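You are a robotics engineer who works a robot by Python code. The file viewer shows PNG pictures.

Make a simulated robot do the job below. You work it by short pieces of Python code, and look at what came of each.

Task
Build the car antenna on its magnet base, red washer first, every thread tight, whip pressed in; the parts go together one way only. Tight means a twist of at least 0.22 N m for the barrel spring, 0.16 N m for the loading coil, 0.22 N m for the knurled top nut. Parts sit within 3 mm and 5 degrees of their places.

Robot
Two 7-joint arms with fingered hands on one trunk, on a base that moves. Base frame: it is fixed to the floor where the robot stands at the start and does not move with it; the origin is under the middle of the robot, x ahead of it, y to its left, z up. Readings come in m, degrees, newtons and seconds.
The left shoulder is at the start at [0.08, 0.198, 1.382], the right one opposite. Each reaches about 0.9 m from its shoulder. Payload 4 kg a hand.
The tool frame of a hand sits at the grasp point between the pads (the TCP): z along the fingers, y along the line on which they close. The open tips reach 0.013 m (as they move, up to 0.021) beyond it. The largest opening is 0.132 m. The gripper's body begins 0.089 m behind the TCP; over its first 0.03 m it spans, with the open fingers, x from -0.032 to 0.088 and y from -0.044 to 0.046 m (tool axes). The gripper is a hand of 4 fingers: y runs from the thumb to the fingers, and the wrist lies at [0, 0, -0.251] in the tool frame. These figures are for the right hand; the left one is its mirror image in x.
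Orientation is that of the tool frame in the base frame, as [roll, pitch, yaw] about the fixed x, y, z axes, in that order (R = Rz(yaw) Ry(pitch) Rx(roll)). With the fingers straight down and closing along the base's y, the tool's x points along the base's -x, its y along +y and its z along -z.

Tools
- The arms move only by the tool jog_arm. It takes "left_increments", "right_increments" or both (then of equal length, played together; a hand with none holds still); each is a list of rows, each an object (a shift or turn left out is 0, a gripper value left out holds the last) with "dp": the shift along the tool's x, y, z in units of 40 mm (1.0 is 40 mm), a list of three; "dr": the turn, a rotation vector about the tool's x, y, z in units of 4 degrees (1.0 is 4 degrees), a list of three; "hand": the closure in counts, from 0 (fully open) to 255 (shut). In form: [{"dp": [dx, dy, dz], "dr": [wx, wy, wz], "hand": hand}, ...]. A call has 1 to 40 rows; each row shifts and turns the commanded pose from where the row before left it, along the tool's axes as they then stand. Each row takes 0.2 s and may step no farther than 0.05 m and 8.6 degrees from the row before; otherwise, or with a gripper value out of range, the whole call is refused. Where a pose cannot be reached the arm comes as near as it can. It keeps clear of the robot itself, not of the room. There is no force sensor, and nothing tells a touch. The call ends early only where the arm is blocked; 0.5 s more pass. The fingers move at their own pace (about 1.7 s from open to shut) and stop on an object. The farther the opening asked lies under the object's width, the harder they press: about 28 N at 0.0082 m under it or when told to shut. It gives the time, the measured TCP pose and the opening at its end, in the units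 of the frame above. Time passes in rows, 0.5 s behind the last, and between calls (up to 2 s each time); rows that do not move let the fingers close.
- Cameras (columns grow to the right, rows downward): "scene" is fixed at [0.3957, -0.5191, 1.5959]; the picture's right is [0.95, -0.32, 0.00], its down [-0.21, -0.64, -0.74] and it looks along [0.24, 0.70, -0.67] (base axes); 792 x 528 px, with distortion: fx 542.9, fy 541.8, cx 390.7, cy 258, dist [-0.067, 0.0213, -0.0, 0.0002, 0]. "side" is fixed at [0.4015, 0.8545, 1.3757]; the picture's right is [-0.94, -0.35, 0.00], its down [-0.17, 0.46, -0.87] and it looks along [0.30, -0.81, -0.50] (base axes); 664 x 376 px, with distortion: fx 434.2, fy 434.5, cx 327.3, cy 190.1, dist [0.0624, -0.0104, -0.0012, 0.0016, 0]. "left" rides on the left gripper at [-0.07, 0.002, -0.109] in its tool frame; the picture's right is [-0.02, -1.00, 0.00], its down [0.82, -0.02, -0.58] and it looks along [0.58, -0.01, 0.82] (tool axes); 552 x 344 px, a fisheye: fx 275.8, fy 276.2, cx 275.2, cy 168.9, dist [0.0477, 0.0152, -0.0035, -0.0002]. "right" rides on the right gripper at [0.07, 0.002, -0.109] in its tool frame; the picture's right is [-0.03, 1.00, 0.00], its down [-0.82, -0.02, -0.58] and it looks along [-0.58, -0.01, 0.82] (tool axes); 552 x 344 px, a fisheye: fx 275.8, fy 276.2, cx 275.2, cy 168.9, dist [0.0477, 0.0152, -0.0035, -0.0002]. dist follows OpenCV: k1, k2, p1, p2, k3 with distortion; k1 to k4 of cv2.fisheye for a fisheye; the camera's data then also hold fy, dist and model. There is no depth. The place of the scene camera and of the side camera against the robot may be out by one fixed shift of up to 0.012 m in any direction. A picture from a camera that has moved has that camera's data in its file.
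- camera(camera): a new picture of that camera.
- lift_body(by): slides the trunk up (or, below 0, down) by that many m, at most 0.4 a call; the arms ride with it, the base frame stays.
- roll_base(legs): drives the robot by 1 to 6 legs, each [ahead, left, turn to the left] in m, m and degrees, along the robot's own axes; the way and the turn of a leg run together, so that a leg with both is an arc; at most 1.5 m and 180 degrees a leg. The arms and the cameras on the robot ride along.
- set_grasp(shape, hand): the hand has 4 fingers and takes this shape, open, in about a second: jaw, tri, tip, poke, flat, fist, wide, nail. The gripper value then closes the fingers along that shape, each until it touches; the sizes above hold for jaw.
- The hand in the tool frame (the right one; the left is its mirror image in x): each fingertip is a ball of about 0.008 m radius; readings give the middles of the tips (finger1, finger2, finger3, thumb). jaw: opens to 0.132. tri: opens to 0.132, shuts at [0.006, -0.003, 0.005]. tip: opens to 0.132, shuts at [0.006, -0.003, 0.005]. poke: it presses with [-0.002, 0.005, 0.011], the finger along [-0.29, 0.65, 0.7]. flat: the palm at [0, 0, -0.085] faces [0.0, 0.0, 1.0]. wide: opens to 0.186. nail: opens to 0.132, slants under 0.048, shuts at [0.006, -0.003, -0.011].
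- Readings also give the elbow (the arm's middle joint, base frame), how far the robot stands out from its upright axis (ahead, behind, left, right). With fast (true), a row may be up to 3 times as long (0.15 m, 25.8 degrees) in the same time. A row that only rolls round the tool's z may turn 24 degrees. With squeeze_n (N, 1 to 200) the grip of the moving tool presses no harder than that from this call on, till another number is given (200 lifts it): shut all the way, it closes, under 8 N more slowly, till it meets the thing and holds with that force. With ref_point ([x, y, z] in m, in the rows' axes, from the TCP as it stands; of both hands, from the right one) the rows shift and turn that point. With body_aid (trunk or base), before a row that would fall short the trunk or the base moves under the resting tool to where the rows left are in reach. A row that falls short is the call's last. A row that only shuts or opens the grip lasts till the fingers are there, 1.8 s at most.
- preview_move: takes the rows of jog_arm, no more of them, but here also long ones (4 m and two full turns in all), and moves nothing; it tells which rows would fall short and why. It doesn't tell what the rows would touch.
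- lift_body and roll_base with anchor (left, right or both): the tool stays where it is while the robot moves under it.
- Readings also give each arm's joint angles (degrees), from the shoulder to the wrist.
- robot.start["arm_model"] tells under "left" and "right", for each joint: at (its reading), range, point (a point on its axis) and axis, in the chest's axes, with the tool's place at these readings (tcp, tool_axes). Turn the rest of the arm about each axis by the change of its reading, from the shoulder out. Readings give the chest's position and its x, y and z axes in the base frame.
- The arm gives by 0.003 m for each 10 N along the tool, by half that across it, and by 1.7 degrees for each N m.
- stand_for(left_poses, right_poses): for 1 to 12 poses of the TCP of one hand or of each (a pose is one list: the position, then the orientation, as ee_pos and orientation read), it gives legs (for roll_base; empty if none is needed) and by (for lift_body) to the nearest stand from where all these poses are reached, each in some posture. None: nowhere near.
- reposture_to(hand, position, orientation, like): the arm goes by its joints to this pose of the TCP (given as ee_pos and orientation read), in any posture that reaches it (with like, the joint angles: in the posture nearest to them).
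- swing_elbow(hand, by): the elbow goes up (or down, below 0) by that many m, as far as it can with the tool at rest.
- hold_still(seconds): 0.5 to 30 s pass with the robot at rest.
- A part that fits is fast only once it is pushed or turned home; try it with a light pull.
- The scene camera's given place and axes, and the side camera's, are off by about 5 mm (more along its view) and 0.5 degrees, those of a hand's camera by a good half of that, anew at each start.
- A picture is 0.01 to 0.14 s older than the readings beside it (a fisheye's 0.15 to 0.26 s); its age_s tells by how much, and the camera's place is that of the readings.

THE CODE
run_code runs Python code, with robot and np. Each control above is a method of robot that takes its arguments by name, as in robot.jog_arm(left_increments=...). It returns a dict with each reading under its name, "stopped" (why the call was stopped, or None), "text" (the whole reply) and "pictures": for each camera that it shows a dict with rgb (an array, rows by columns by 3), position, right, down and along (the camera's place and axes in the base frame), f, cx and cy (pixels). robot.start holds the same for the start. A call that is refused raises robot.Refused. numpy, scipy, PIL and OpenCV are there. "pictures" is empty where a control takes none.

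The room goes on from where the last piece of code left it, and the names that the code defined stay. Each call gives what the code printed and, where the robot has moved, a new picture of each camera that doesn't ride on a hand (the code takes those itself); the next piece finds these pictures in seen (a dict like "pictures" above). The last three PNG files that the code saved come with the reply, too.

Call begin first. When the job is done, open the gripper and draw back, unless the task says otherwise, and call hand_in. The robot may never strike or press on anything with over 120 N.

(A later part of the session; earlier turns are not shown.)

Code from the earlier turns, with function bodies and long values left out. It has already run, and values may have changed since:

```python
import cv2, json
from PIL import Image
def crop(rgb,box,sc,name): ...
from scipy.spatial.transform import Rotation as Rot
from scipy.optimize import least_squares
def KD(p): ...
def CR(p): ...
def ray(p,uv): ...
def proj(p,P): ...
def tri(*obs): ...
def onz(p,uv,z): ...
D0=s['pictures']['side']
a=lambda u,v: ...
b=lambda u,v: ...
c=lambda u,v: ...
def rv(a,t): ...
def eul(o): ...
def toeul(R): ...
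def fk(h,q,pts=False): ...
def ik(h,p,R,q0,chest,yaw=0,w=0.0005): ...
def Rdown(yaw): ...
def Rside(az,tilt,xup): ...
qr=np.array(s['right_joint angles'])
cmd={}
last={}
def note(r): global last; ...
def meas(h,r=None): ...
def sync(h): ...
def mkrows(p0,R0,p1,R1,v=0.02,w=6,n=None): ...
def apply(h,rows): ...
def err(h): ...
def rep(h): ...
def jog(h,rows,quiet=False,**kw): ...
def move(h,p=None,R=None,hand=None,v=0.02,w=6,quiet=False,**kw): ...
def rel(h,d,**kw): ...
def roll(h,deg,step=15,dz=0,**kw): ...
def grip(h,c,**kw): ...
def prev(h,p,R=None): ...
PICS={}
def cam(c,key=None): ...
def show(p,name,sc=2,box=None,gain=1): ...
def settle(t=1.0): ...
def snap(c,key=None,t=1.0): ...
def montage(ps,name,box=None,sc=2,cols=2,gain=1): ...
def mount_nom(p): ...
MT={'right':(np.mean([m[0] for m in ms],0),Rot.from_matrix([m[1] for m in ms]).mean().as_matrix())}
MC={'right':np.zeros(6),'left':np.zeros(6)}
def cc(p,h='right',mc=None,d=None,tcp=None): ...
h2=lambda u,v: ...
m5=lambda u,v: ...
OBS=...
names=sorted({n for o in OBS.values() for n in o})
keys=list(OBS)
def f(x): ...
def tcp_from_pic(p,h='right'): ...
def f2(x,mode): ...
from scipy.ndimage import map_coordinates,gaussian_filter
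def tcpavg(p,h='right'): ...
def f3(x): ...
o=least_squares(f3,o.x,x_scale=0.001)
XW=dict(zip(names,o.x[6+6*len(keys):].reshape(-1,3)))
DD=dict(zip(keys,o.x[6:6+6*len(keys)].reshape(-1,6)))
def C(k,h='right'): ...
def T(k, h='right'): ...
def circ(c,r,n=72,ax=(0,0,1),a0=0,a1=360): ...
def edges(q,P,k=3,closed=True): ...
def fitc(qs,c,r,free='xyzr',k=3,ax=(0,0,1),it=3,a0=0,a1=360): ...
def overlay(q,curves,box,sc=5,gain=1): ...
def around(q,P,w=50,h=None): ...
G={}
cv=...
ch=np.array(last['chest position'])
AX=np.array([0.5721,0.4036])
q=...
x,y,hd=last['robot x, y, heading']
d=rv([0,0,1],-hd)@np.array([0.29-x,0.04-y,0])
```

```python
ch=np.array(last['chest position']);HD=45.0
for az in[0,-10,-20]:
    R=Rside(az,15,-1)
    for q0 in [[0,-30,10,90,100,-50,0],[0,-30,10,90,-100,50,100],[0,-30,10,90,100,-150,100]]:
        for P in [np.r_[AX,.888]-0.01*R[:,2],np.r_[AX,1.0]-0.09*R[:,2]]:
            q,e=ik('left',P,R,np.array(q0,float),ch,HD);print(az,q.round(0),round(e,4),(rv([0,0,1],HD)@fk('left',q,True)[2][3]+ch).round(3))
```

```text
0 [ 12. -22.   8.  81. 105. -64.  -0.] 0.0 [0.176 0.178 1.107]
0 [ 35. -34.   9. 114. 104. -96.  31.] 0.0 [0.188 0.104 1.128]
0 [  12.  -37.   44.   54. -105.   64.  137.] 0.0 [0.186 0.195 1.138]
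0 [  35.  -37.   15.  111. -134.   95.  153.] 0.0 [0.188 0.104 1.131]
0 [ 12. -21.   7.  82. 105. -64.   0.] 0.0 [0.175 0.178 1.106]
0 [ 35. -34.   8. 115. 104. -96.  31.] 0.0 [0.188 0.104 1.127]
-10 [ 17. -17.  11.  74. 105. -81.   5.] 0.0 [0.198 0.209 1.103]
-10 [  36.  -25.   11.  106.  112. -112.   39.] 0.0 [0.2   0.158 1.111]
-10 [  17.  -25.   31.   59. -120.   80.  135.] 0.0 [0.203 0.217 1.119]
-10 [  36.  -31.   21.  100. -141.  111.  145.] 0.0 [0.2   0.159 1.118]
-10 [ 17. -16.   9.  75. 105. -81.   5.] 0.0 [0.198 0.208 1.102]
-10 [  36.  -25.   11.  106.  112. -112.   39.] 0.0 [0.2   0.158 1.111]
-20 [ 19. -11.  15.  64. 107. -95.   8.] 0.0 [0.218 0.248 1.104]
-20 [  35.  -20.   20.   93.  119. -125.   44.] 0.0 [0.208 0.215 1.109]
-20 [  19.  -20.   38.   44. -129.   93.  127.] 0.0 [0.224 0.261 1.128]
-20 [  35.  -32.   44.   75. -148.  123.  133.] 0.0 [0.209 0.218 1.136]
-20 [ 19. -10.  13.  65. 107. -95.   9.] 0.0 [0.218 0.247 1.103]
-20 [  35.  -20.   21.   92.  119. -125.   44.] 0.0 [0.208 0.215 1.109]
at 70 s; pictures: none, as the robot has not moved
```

```python
RL=Rside(-10,15,-1)
PL=np.r_[AX,1.0]-0.10*RL[:,2]
q1,e=ik('left',PL,RL,np.array([36,-25,11,106,112,-112,39.]),ch,HD);q0=np.array(last['left_joint angles'])
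for t in np.linspace(0,1,6): print((rv([0,0,1],HD)@fk('left',q0+(q1-q0)*t)[0]+ch))
note(robot.reposture_to(hand='left',position=PL.tolist(),orientation=toeul(RL).tolist(),like=q1.tolist()))
cmd['left']=(PL,RL)
snap('left','l1');rep('left');rep('right');show(PICS['l1'],'a.png')
```

```text
[0.2753 0.5455 1.0371]
[0.3301 0.518  0.9961]
[0.381  0.4871 0.9764]
[0.4245 0.4578 0.977 ]
[0.4573 0.4345 0.9949]
[0.477  0.4204 1.0259]
STOPPED stopped (left hand): the arm was blocked (arm near the robot's body); the commanded pose is now the measured one
left pos [0.4091 0.4738 0.9777] ori [-159.5, 32.9, -160.1] err mm [-67.9  53.4 -48.2] deg [ -5.27  36.97 -24.82] w 0.1322 q [  35.  -42.   60.   85.   87. -131.   81.] t 73.0
right pos [0.7358 0.2067 1.0633] ori [179.9, 0.2, -135.1] err mm [ 1.  -1.9 -2.9] deg [0. 0. 0.] w 0.1316 q [ -1. -36.  92.  61. 110. 159.  21.] t 73.0
at 73 s; pictures: scene, side, a.png
```

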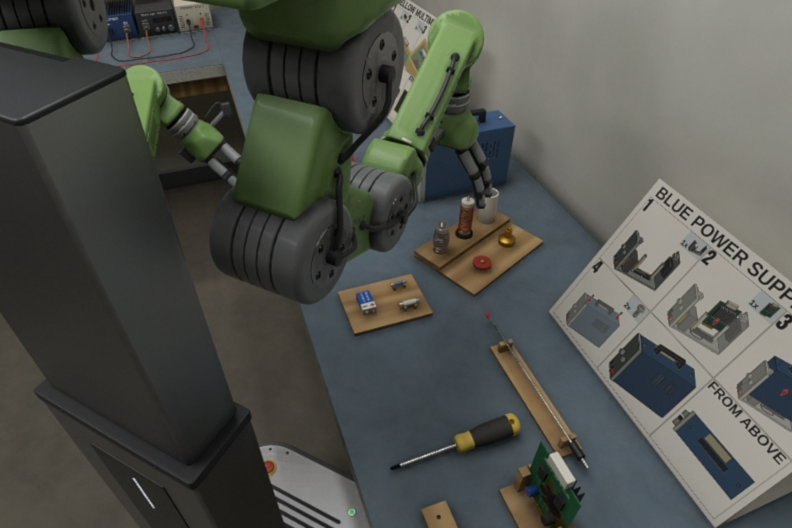

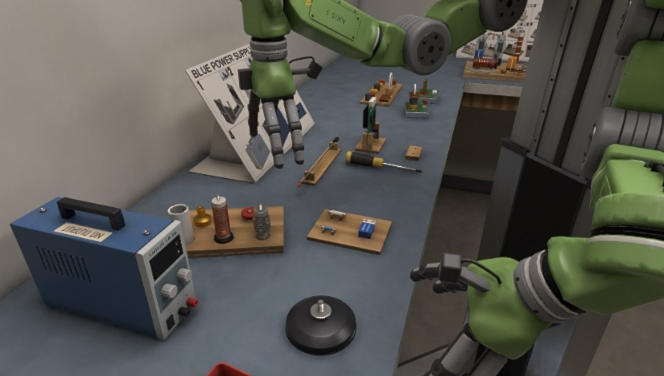

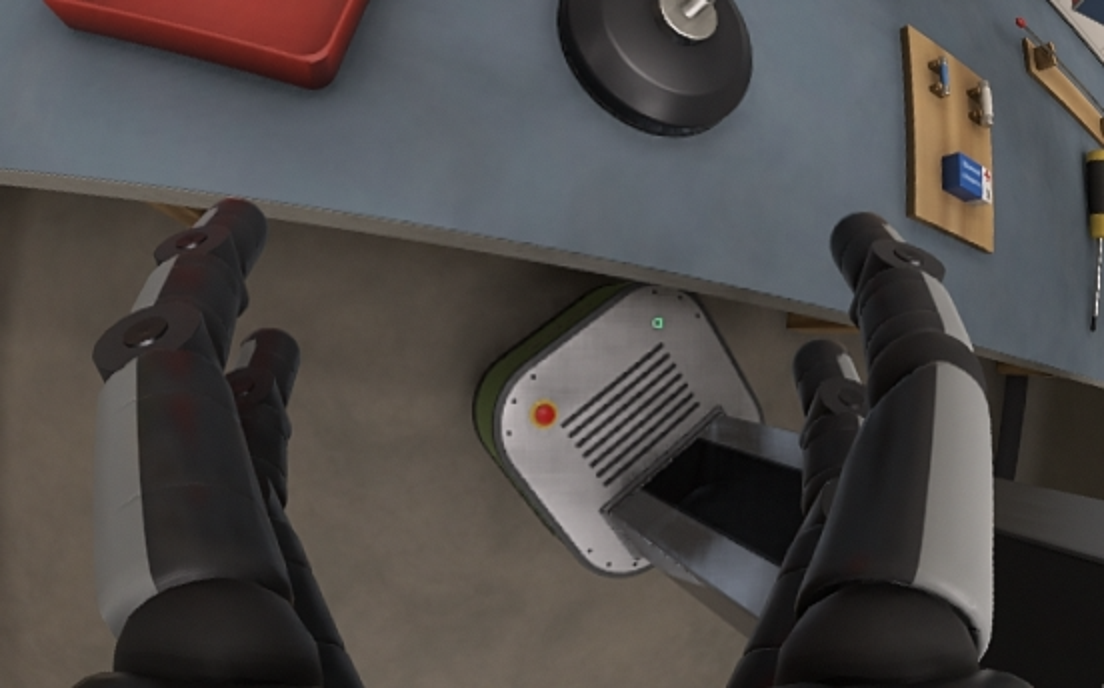

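```python
print(last['text']);sync('left')
RL=Rside(-25,15,-1)
PL=np.r_[AX,0.95]-0.08*RL[:,2]
prev('left',PL,RL)
```

```text
time_s: 73.0
left_ee_pos: [0.4091, 0.4738, 0.9777]
left_orientation: [-159.5, 32.9, -160.1]
left_width: 0.1322
left_shape: jaw
left_fingertips: [[-0.0177, 0.074, 0.0052], [0.0177, 0.0738, 0.0051], [0.0181, -0.0738, 0.0059], [-0.0181, -0.0735, 0.0047]]
left_joint angles: [35.4, -41.5, 60.5, 85.0, 87.2, -131.2, 81.1]
left_elbow: [0.208, 0.2088, 1.1366]
right_ee_pos: [0.7358, 0.2067, 1.0633]
right_orientation: [179.9, 0.2, -135.1]
right_width: 0.1316
right_shape: jaw
right_fingertips: [[0.0168, 0.0733, 0.0052], [-0.018, 0.0731, 0.0049], [-0.0189, -0.073, 0.0043], [0.0179, -0.0741, 0.0056]]
right_joint angles: [-0.8, -35.7, 91.5, 61.4, 110.0, 159.4, 20.9]
right_elbow: [0.5327, -0.0019, 1.2079]
trunk travel left (down, up): [-0.819, 0.021]
robot x, y, heading: [0.2937, 0.038, 45.1]
stands out: [0.488, 0.275, 0.419, 0.276]
chest position: [0.2952, 0.039, 1.4105]
chest axes: [[0.7072, 0.707, -0.0011], [-0.707, 0.7072, -0.0001], [0.0007, 0.0009, 1.0]]
every row is in reach
left fingertips at the last pose, as now bent (base frame): [[0.541, 0.498, 0.987], [0.533, 0.502, 0.953], [0.47, 0.368, 0.952], [0.479, 0.364, 0.987]]
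at 73 s; pictures: scene, side
```

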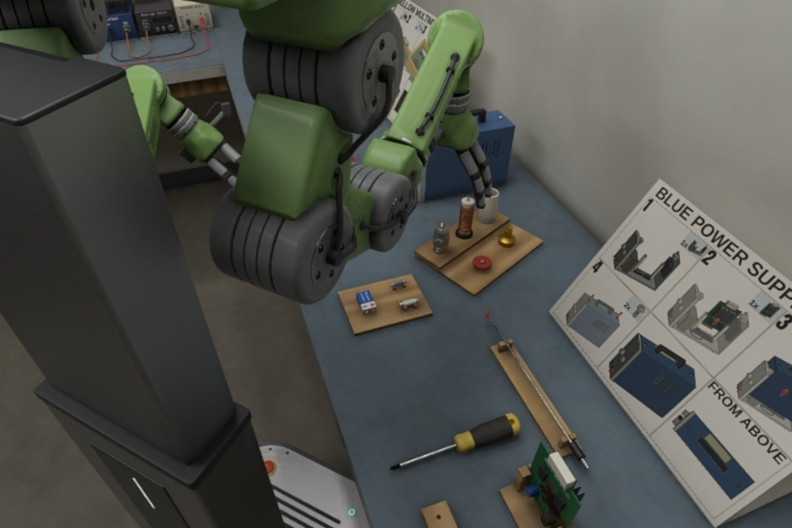

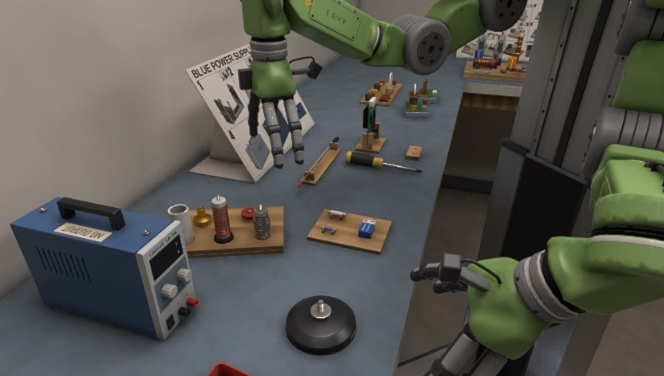

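```python
move('left',PL,RL,v=0.015,w=4)
snap('left','l2');rep('left');rep('right');show(PICS['l2'],'a.png');print(last['chest position'],last['left_elbow'])
```

```text
left pos [0.5022 0.4352 0.9707] ori [179.6, 75.0, 154.5] err mm [ 0.1 -1.1 -0. ] deg [ 0.08 -0.    0.13] w 0.1322 q [  32.  -25.   42.   66.  117. -124.   33.] t 76.6
left pos [0.5021 0.435  0.9707] ori [179.6, 75.1, 154.6] err mm [ 0.  -1.3 -0. ] deg [-0.01 -0.1   0.1 ] w 0.1322 q [  32.  -25.   42.   66.  117. -124.   33.] t 77.6
right pos [0.7357 0.2066 1.0634] ori [179.9, 0.2, -135.1] err mm [ 0.9 -2.  -2.8] deg [0. 0. 0.] w 0.1316 q [ -1. -36.  90.  62. 110. 159.  21.] t 77.6
[0.296, 0.0396, 1.4141] [0.2149, 0.2503, 1.1128]
at 78 s; pictures: scene, side, a.png
```

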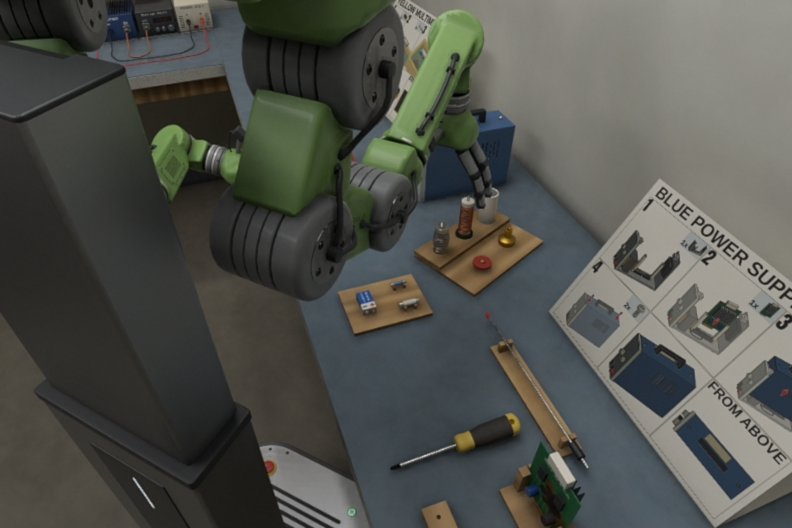

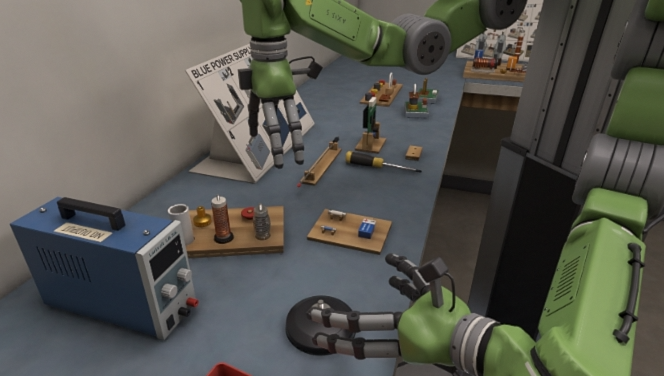

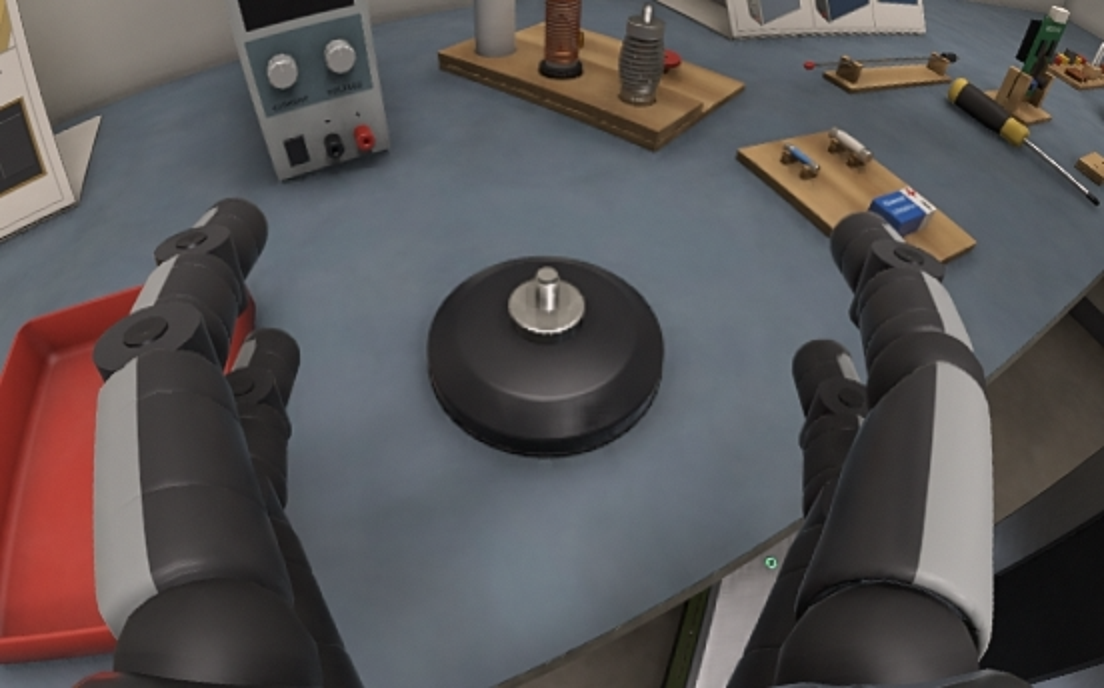

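```python
hz=np.array([np.cos(np.radians(-25)),np.sin(np.radians(-25)),0]);hy=np.array([-hz[1],hz[0],0])
move('left',np.r_[AX,0.94]-0.04*hz,quiet=True);snap('left','l3');rep('left')
move('left',np.r_[AX,0.91]-0.012*hz,quiet=True);snap('left','l4');rep('left')
ms=[mount_nom(PICS[k]) for k in['l1','l2','l3','l4']]
MT['left']=(np.array([-0.07,0.002,-0.109]),Rot.from_matrix([m[1] for m in ms]).mean().as_matrix());print(MT['left'])
show(PICS['l3'],'a.png');show(PICS['l4'],'b.png')
for k in['l2','l3','l4']:
    print(k,fitc([C(k,'left')],G['boss'][0][:3],.0157,'xy',k=6))
```

```text
left pos [0.5348 0.422  0.9405] ori [179.5, 75.1, 154.6] err mm [-1.   1.5  0.5] deg [-0.11 -0.1   0.1 ] w 0.1322 q [  25.  -22.   38.   61.  111. -112.   22.] t 79.7
left pos [0.5594 0.4079 0.91  ] ori [179.6, 75.0, 154.6] err mm [-1.8 -0.8  0. ] deg [-0.01 -0.    0.1 ] w 0.1322 q [  20.  -18.   34.   55.  108. -103.   13.] t 81.7
(array([-0.07 ,  0.002, -0.109]), array([[-0.025 ,  0.8159,  0.5777],
       [-0.9997, -0.0195, -0.0157],
       [-0.0016, -0.5779,  0.8161]]))
l2 (array([0.5716, 0.4028, 0.8923, 0.0157]), 0.58, 69)
l3 (array([0.5711, 0.4034, 0.8923, 0.0157]), 0.27, 56)
l4 (array([0.5713, 0.4035, 0.8923, 0.0157]), 0.36, 44)
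at 82 s; pictures: scene, side, a.png, b.png
```

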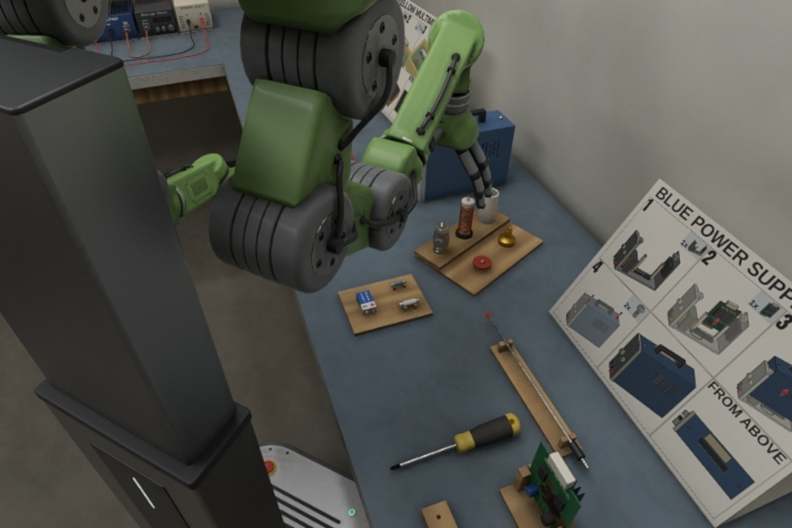

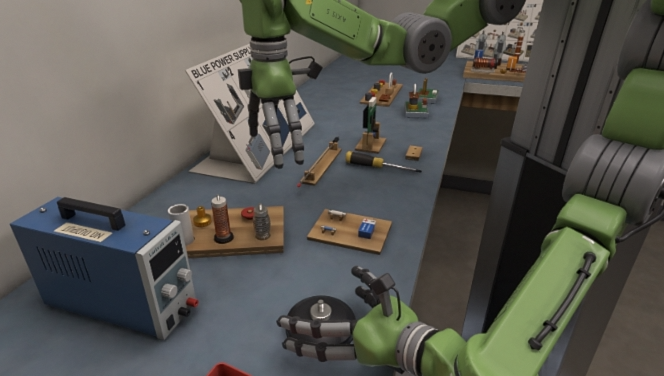

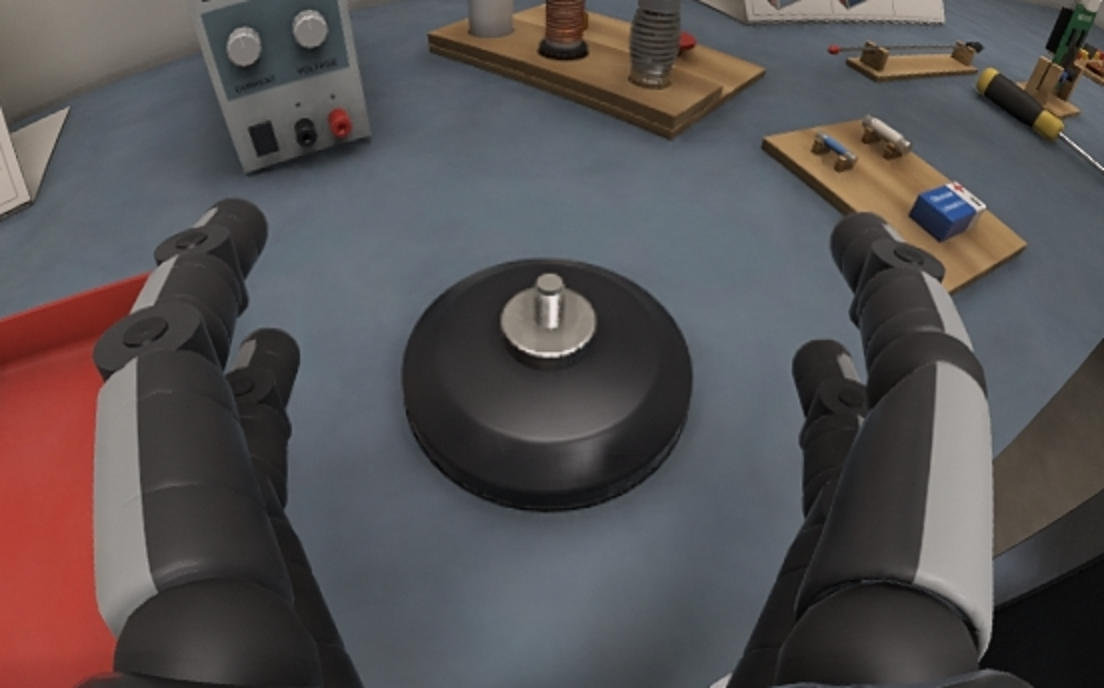

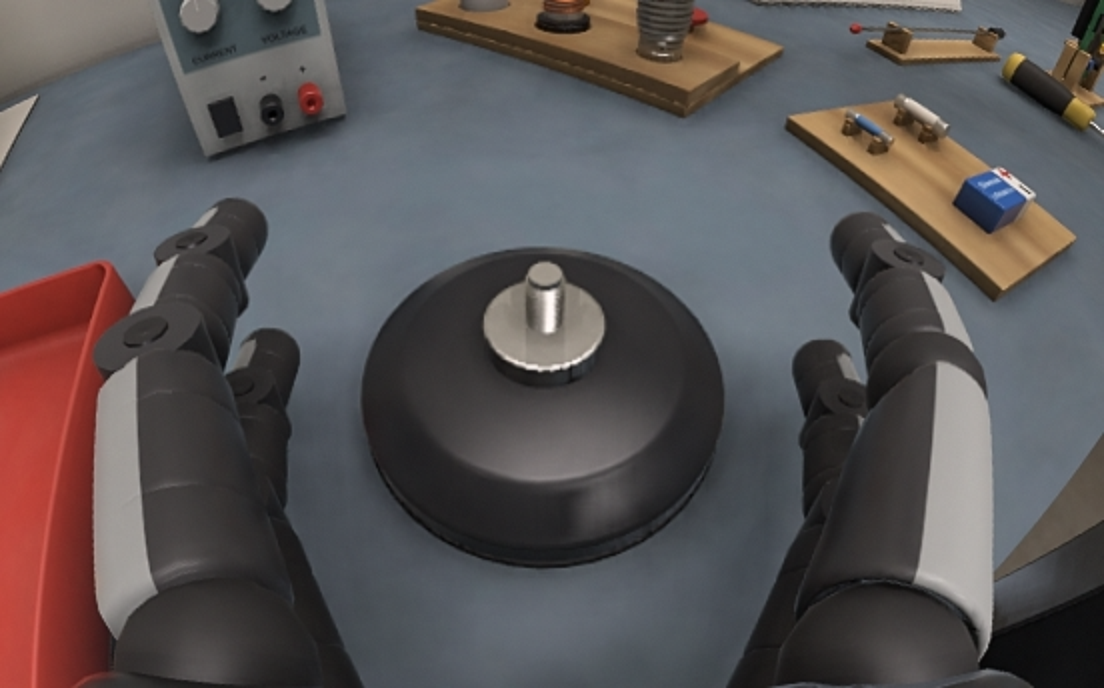

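```python
OL={'l2':dict(stud=h2(546.5,274),boss=h2(546,305),A=h2(745,86),D=h2(439,52),bc=h2(737,152),B=h2(657,131)),
'l3':dict(stud=h2(550,283),boss=h2(549,321),A=h2(765,71),D=h2(428,34),bc=h2(762,139),B=h2(673,118)),
'l4':dict(stud=h2(545,275),boss=h2(544,324),A=h2(783,48),D=h2(416,9),bc=h2(787,118),B=h2(686,92))}
kl=list(OL)
def fl(x):
    mc=x[:6];D=x[6:].reshape(-1,6);r=[mc[:3]/0.002,mc[3:]/0.005]
    for k,d in zip(kl,D):
        q=cc(PICS[k],'left',mc,d,tcpavg(PICS[k],'left'));ns=list(OL[k])
        r+=[((proj(q,[XW[n] for n in ns])-np.array([OL[k][n] for n in ns]))/0.8).ravel(),d[:3]/0.00035,d[3:]/0.001]
    return np.concatenate(r)
ol=least_squares(fl,np.zeros(24),x_scale=.001);print(ol.cost,ol.x[:6]);MC['left']=ol.x[:6].copy();DD.update(zip(kl,ol.x[6:].reshape(-1,6)))
q=C('l4','left')
for n,pts in dict(bottom=[(545,567),(450,541),(640,541)],rim=[(362,400),(724,400),(545,547)],sh=[(403,370),(685,370),(545,482)],bossb=[(545,388),(497,362),(592,362)]).items():
    def g(x): return [np.linalg.norm(onz(q,h2(*u),x[0])[:2]-AX)-x[1] for u in pts]
    print(n,least_squares(g,[.87,.05]).x)
Image.fromarray(overlay(q,[circ(np.r_[AX,z],r,48) for z,r in[(.859,.054),(.869,.054),(.8923,.016),(.9097,.004)]],(160,110,390,300),5,2)).save('a.png')
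q=T('l4','left')
cv=[circ(t,.008,36,ax=t-q['position']) for t in [[.018,.074,.005],[-.018,.074,.005],[-.018,-.074,.005],[.018,-.074,.005]]]
Image.fromarray(np.hstack([overlay(q,cv,(70,90,170,210),6,2),overlay(q,cv,(375,90,475,210),6,2)])).save('c.png')
```

```text
16.14266895388052 [ 0.0036 -0.      0.0029  0.0039 -0.0024  0.0119]
bottom [0.8524 0.0537]
rim [0.8709 0.0542]
sh [0.879  0.0404]
bossb [0.8815 0.0142]
at 82 s; pictures: a.png, c.png
```

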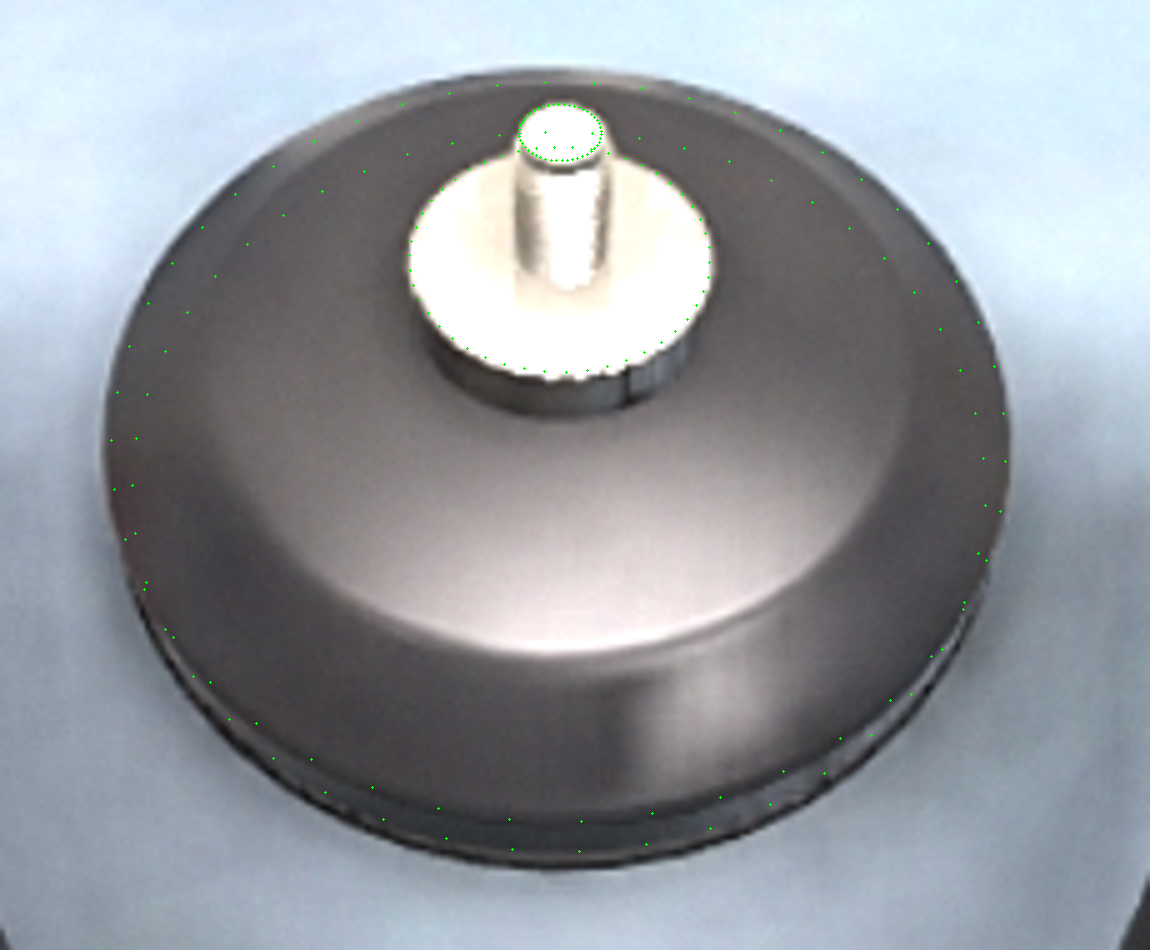

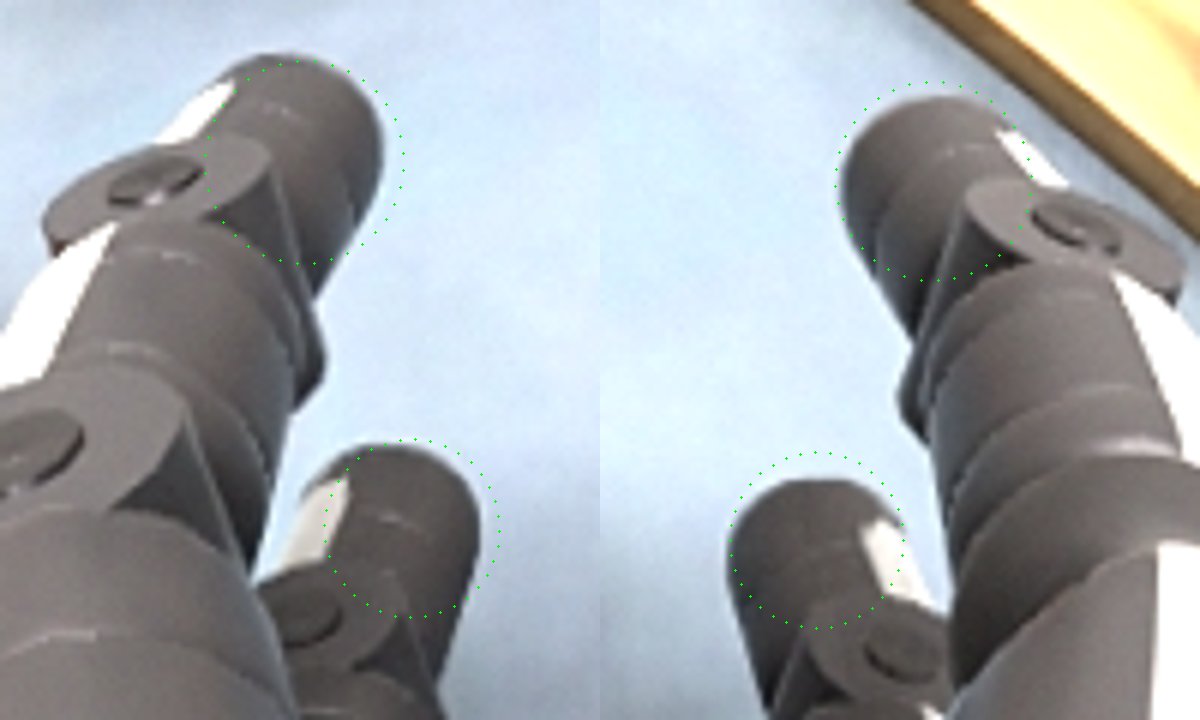

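```python
TIPS=np.array([[.018,.074,.005],[-.018,.074,.005],[-.018,-.074,.005],[.018,-.074,.005]])
tipuv={}
tipuv['right']=proj(T('r3'),TIPS)+np.array([[1,-8],[2,0],[8,-1],[2,-10]])/6
tipuv['left']=proj(T('l4','left'),TIPS)+np.array([[-19,4],[-20,-8],[7,14],[-3,26]])/6
print(tipuv)
ALL={**{k:('right',v) for k,v in OBS.items()},**{k:('left',v) for k,v in OL.items()}};ka=list(ALL)
def fa(x):
    mc={'right':x[:6],'left':x[6:12]};D=x[12:12+6*len(ka)].reshape(-1,6);X=dict(zip(names,x[12+6*len(ka):].reshape(-1,3)));r=[]
    for h,k in(('right','r3'),('left','l4')):
        r+=[mc[h][:3]/0.002,mc[h][3:]/0.005,((proj(cc(PICS[k],h,mc[h],None,(np.zeros(3),np.eye(3))),TIPS)-tipuv[h])/1.0).ravel()]
    for k,d in zip(ka,D):
        h,ob=ALL[k];q=cc(PICS[k],h,mc[h],d,tcpavg(PICS[k],h))
        r+=[((proj(q,[X[n] for n in ob])-np.array(list(ob.values())))/0.6).ravel(),d[:3]/0.00035,d[3:]/0.001]
    r+=[np.array([X['A'][2]-X['C'][2],X['B'][2]-X['D'][2]])/0.0002]
    return np.concatenate(r)
oa=least_squares(fa,np.r_[np.zeros(12+6*len(ka)),np.array([XW[n] for n in names]).ravel()],x_scale=.001,loss='soft_l1')
print(oa.cost,len(oa.fun)-len(oa.x),oa.x[:6],oa.x[6:12])
MC={'right':oa.x[:6].copy(),'left':oa.x[6:12].copy()};DD=dict(zip(ka,oa.x[12:12+6*len(ka)].reshape(-1,6)));XW=dict(zip(names,oa.x[12+6*len(ka):].reshape(-1,3)))
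for n in names: print(n,XW[n])
G['boss']=fitc([C(k) for k in['b205','b115','b295','b25','r1']],XW['boss'],.016)
for n in['washer','sptop','cotop','slv','nut']: G[n]=fitc([C(k) for k in['r1','r2','r3']],G[n][0][:3],G[n][0][3],k=2)
for n in G: print(n,G[n])
AX=G['boss'][0][:2].copy()
q=C('l4','left')
for n,pts in dict(bottom=[(545,567)],rim=[(362,400),(724,400),(545,547)],sh=[(403,370),(685,370),(545,482)]).items():
    def g(x): return [np.linalg.norm(onz(q,h2(*u),x[0])[:2]-AX)-x[1] for u in pts]+[0.05*(x[1]-.054)]
    print(n,least_squares(g,[.87,.05]).x)
print('table',tri((C('l2','left'),h2(655,149)),(C('l3','left'),h2(672,138)),(C('l4','left'),h2(686,116)),(C('r1'),h2(562,156))))
```

```text
{'right': array([[423.6154, 117.8292],
       [407.3926, 177.863 ],
       [144.6776, 182.8155],
       [124.1521, 124.3964]]), 'left': array([[135.1132, 178.2971],
       [117.0416, 115.297 ],
       [431.1743, 122.1097],
       [410.1164, 183.9257]])}
21.978712482541006 90 [ 0.0006  0.0005 -0.0002 -0.0009  0.0013 -0.0002] [ 0.0034  0.0001  0.0049 -0.0002  0.0023  0.0018]
A [0.7727 0.1146 0.8664]
B [0.7046 0.2581 0.8767]
C [0.9792 0.2131 0.8665]
D [0.9108 0.3558 0.8767]
bc [0.6784 0.2033 0.8666]
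boss [0.572  0.4033 0.8918]
cos [0.8229 0.2756 0.9739]
nut [0.9011 0.2328 0.9031]
peg [0.8184 0.1801 0.883 ]
slv [0.8881 0.3063 0.9482]
sps [0.7556 0.2436 0.9511]
stud [0.5719 0.4032 0.9099]
boss (array([0.5721, 0.4033, 0.8931, 0.0156]), 0.25, 353)
washer (array([0.8185, 0.18  , 0.8822, 0.0188]), 0.25, 212)
sptop (array([0.7553, 0.2435, 0.9394, 0.0128]), 0.25, 211)
cotop (array([0.8226, 0.2754, 0.9638, 0.0125]), 0.24, 211)
slv (array([0.8898, 0.3075, 0.9485, 0.0177]), 0.02, 148)
nut (array([0.9011, 0.2328, 0.8799, 0.0176]), 0.24, 198)
base (array([0.5721, 0.4036, 0.8711, 0.0537]), 0.26, 261)
bottom [0.8567 0.054 ]
rim [0.8721 0.0534]
sh [0.8802 0.0398]
table (array([0.7043, 0.2571, 0.8623]), [0.0008, 0.0003, 0.0007, 0.0002])
at 82 s; pictures: none, as the robot has not moved
```

```python
def cnt(w): return int(round(np.interp(w,[0,.0112,.0234,.0328,.0486,.081,.132],[255,230,210,190,160,100,0])))
def boss_l(key=None):
    p=snap('left',key,0.5);x=fitc([C(p,'left')],np.r_[AX,.8925],.0158,'xy',k=6);y=fitc([T(p,'left')],tcpavg(p,'left')[1].T@(x[0][:3]-tcpavg(p,'left')[0]),.0158,'xyz',ax=RL.T@[0,0,1],k=2)
    print('boss',x,'tool',y[0]);return p
PH=np.r_[AX,0.8895]-0.004*hz
move('left',PH,v=0.007);p=boss_l('l5');show(p,'a.png')
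grip('left',cnt(0.116));print(last['left_fingertips'])
grip('left',cnt(0.098),squeeze_n=12);settle();print(last['left_fingertips']);rep('left')
p=boss_l('l6');show(p,'b.png')
```

```text
left pos [0.5689 0.4042 0.8913] ori [179.6, 75.0, 154.6] err mm [ 0.4 -0.8  1.8] deg [-0.01 -0.    0.1 ] w 0.1322 q [  18.  -14.   30.   51.  108. -100.    8.] t 82.8
boss (array([0.5732, 0.4028, 0.8925, 0.0158]), 0.52, 70) tool [-0.0035  0.001   0.0017  0.0158]
left pos [0.5687 0.4039 0.8914] ori [179.6, 75.1, 154.5] err mm [ 0.2 -1.1  1.9] deg [ 0.08 -0.1   0.13] w 0.1103 q [  18.  -14.   30.   51.  108. -100.    8.] t 84.8
[[-0.0182, 0.0649, 0.0065], [0.0175, 0.0674, 0.0057], [0.0175, -0.0676, 0.0051], [-0.0179, -0.0645, 0.0056]]
left pos [0.569  0.4039 0.8914] ori [179.6, 75.1, 154.5] err mm [ 0.5 -1.1  1.9] deg [ 0.08 -0.1   0.13] w 0.0951 q [  18.  -14.   30.   51.  108. -100.    8.] t 86.5
[[-0.0179, 0.0564, 0.005], [0.0182, 0.0586, 0.0048], [0.0176, -0.0588, 0.0048], [-0.0187, -0.0552, 0.0048]]
left pos [0.5693 0.4039 0.8913] ori [179.6, 75.1, 154.5] err mm [ 0.8 -1.1  1.8] deg [ 0.08 -0.1   0.13] w 0.0984 q [  18.  -14.   30.   51.  108. -100.    8.] t 87.5
boss (array([0.5731, 0.4027, 0.8925, 0.0158]), 0.49, 68) tool [-0.0034  0.0007  0.0012  0.0158]
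at 88 s; pictures: scene, side, a.png, b.png
```

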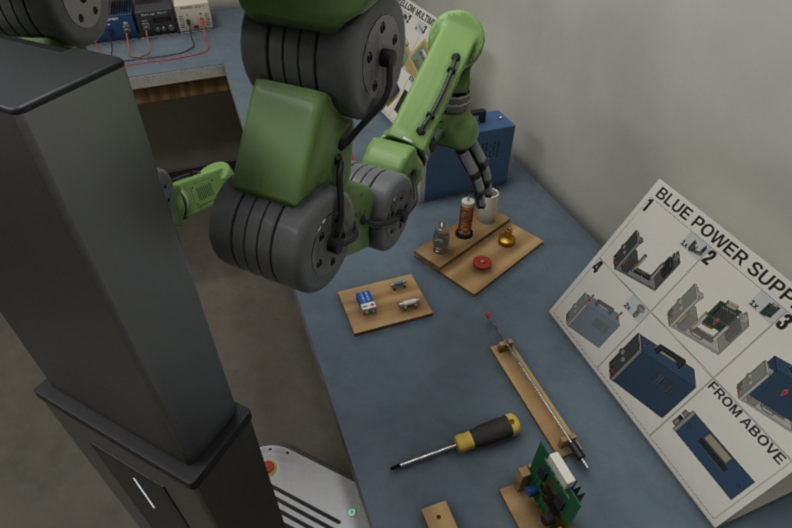

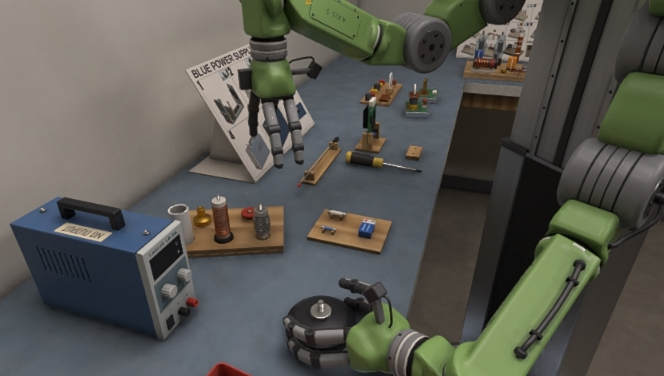

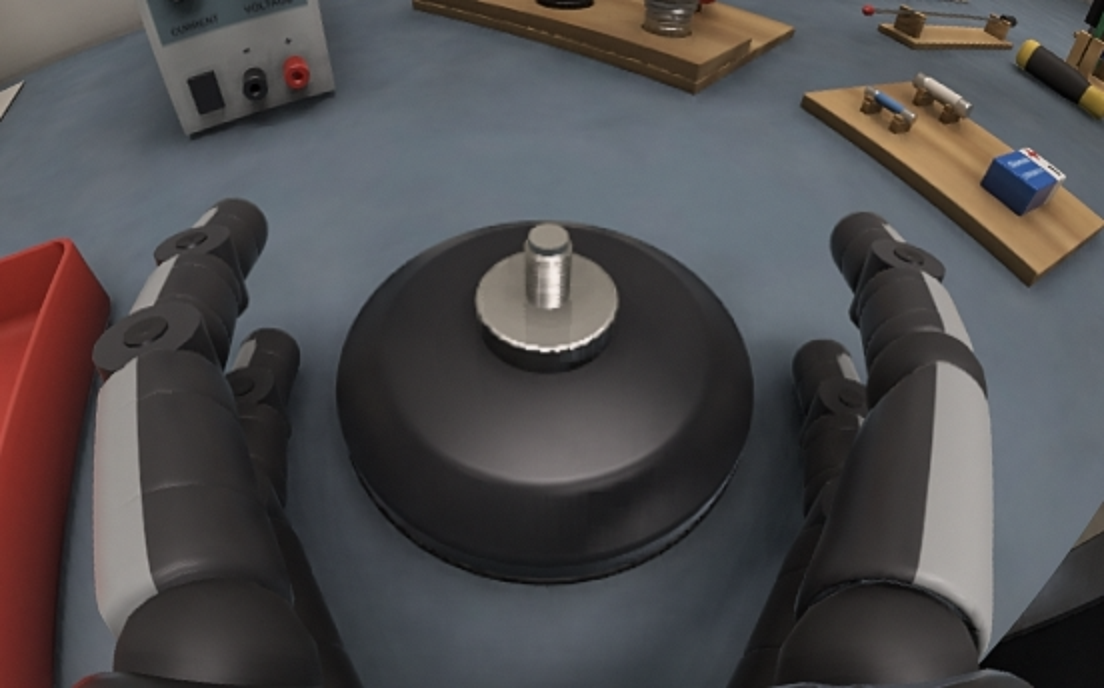

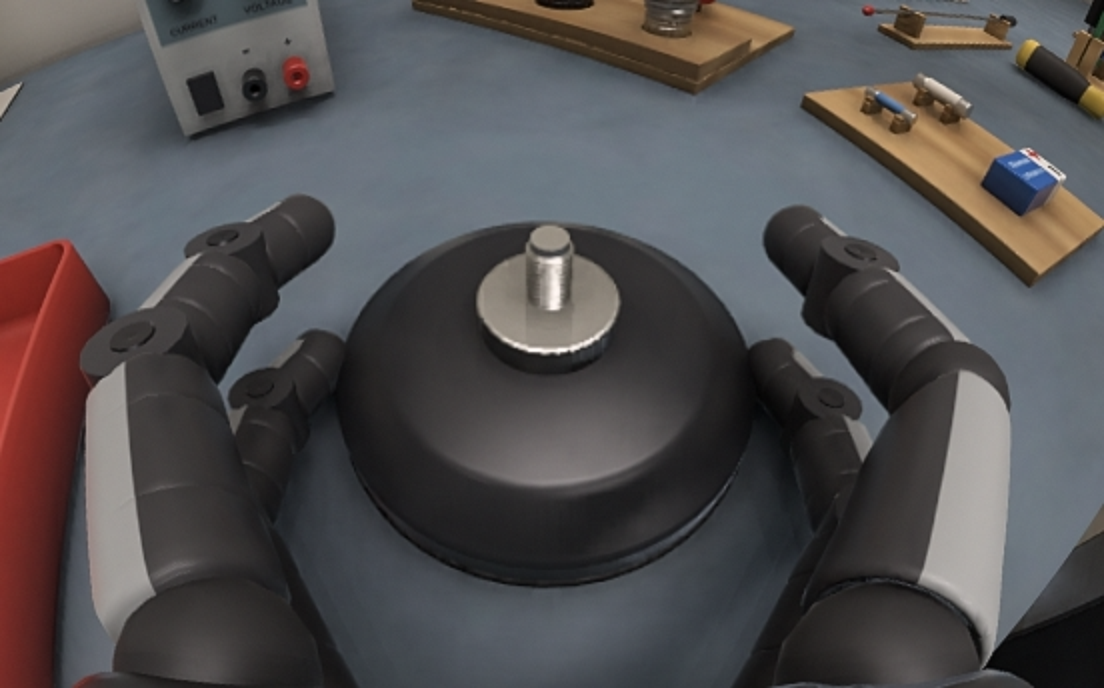

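```python
rel('left',-0.004*hy,v=0.001);p=boss_l('l7');print(last['left_fingertips']);rep('left')
rel('left',0.004*hy,v=0.001);p=boss_l('l8');print(last['left_fingertips']);rep('left')
montage([PICS[k] for k in['l6','l7','l8']],'a.png',sc=1.3)
```

```text
left pos [0.5675 0.4013 0.8903] ori [179.1, 75.2, 153.9] err mm [ 0.7 -0.1  0.8] deg [ 0.16 -0.2   0.28] w 0.0985 q [  18.  -15.   30.   52.  108. -100.    8.] t 89.3
boss (array([0.5715, 0.4024, 0.8925, 0.0158]), 0.27, 67) tool [-0.0036  0.0026  0.0017  0.0158]
[[-0.018, 0.0573, 0.0055], [0.0175, 0.0603, 0.0049], [0.0177, -0.0572, 0.0046], [-0.0187, -0.0552, 0.0048]]
left pos [0.5675 0.4014 0.8903] ori [179.0, 75.2, 153.9] err mm [0.7 0.  0.8] deg [ 0.06 -0.2   0.28] w 0.0984 q [  18.  -15.   30.   52.  108. -100.    8.] t 89.8
left pos [0.5685 0.4052 0.8915] ori [179.0, 75.2, 154.0] err mm [0.  0.2 2. ] deg [-0.03 -0.2   0.26] w 0.0983 q [  18.  -14.   30.   51.  108. -100.    8.] t 91.1
boss (array([0.5723, 0.4023, 0.8925, 0.0158]), 0.62, 68) tool [-0.0036 -0.0006  0.0015  0.0158]
[[-0.018, 0.0573, 0.0055], [0.0175, 0.0566, 0.005], [0.0184, -0.0594, 0.0053], [-0.0187, -0.0552, 0.0048]]
left pos [0.5686 0.4053 0.8915] ori [179.0, 75.2, 154.0] err mm [0.1 0.3 2. ] deg [-0.03 -0.2   0.26] w 0.0982 q [  18.  -14.   30.   51.  108. -100.    8.] t 91.7
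at 92 s; pictures: scene, side, a.png
```

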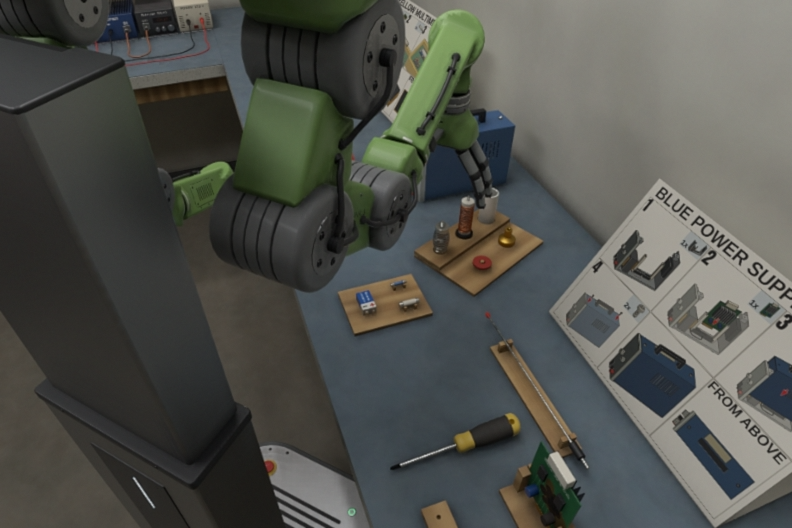

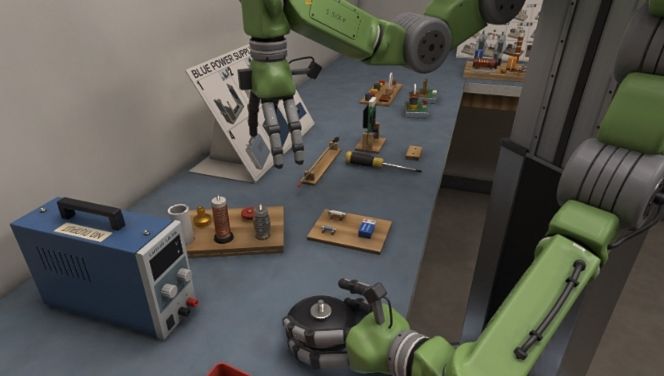

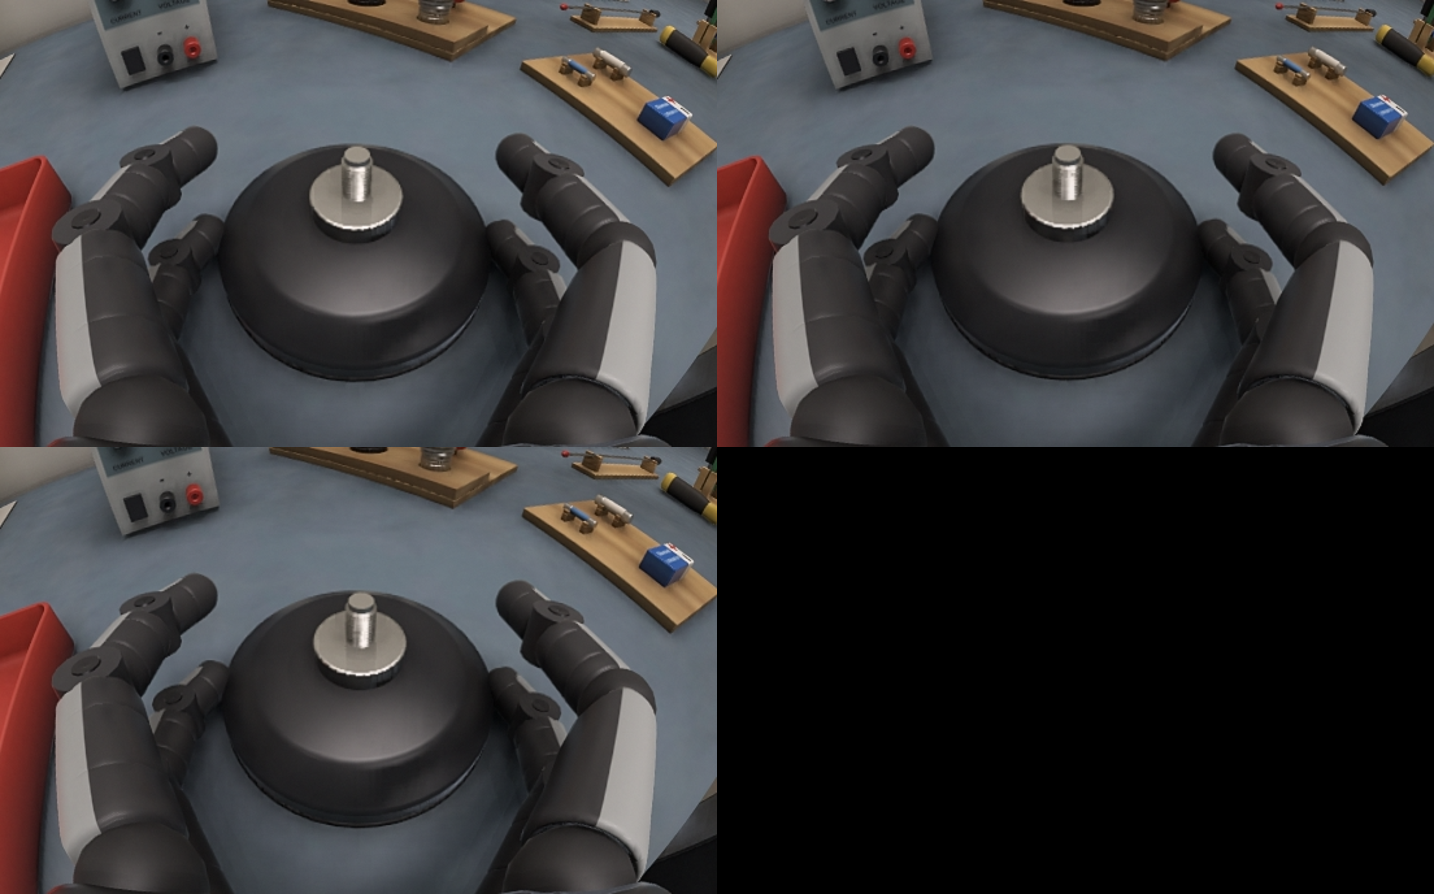

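```python
rel('left',-0.008*hy,v=0.001);p=boss_l('l7');print(last['left_fingertips']);sd7=cam('side')
rel('left',0.008*hy,v=0.001);p=boss_l('l8');print(last['left_fingertips']);sd8=cam('side')
montage([D0,sd7,sd8],'a.png',box=(280,280,370,370),sc=5,cols=3)
```

```text
left pos [0.566  0.4005 0.8896] ori [178.7, 75.2, 153.7] err mm [0.9 2.7 0.1] deg [-0.04 -0.2   0.33] w 0.0982 q [ 18. -16.  30.  52. 108. -99.   8.] t 93.8
boss (array([0.5706, 0.401 , 0.8925, 0.0158]), 0.28, 67) tool [-0.0036  0.0023  0.0015  0.0158]
[[-0.018, 0.0573, 0.0055], [0.0174, 0.0601, 0.005], [0.0182, -0.0569, 0.006], [-0.0187, -0.0552, 0.0048]]
left pos [0.5672 0.4042 0.8903] ori [179.2, 75.1, 154.4] err mm [-1.3 -0.8  0.8] deg [-0.22 -0.1   0.15] w 0.098 q [ 18. -15.  30.  51. 107. -99.   8.] t 96.4
boss (array([0.5699, 0.4   , 0.8925, 0.0158]), 0.5, 67) tool [-0.0038 -0.0025  0.0011  0.0158]
[[-0.018, 0.0573, 0.0055], [0.0179, 0.0545, 0.005], [0.0182, -0.0608, 0.0043], [-0.0187, -0.0552, 0.0048]]
at 97 s; pictures: scene, side, a.png
```

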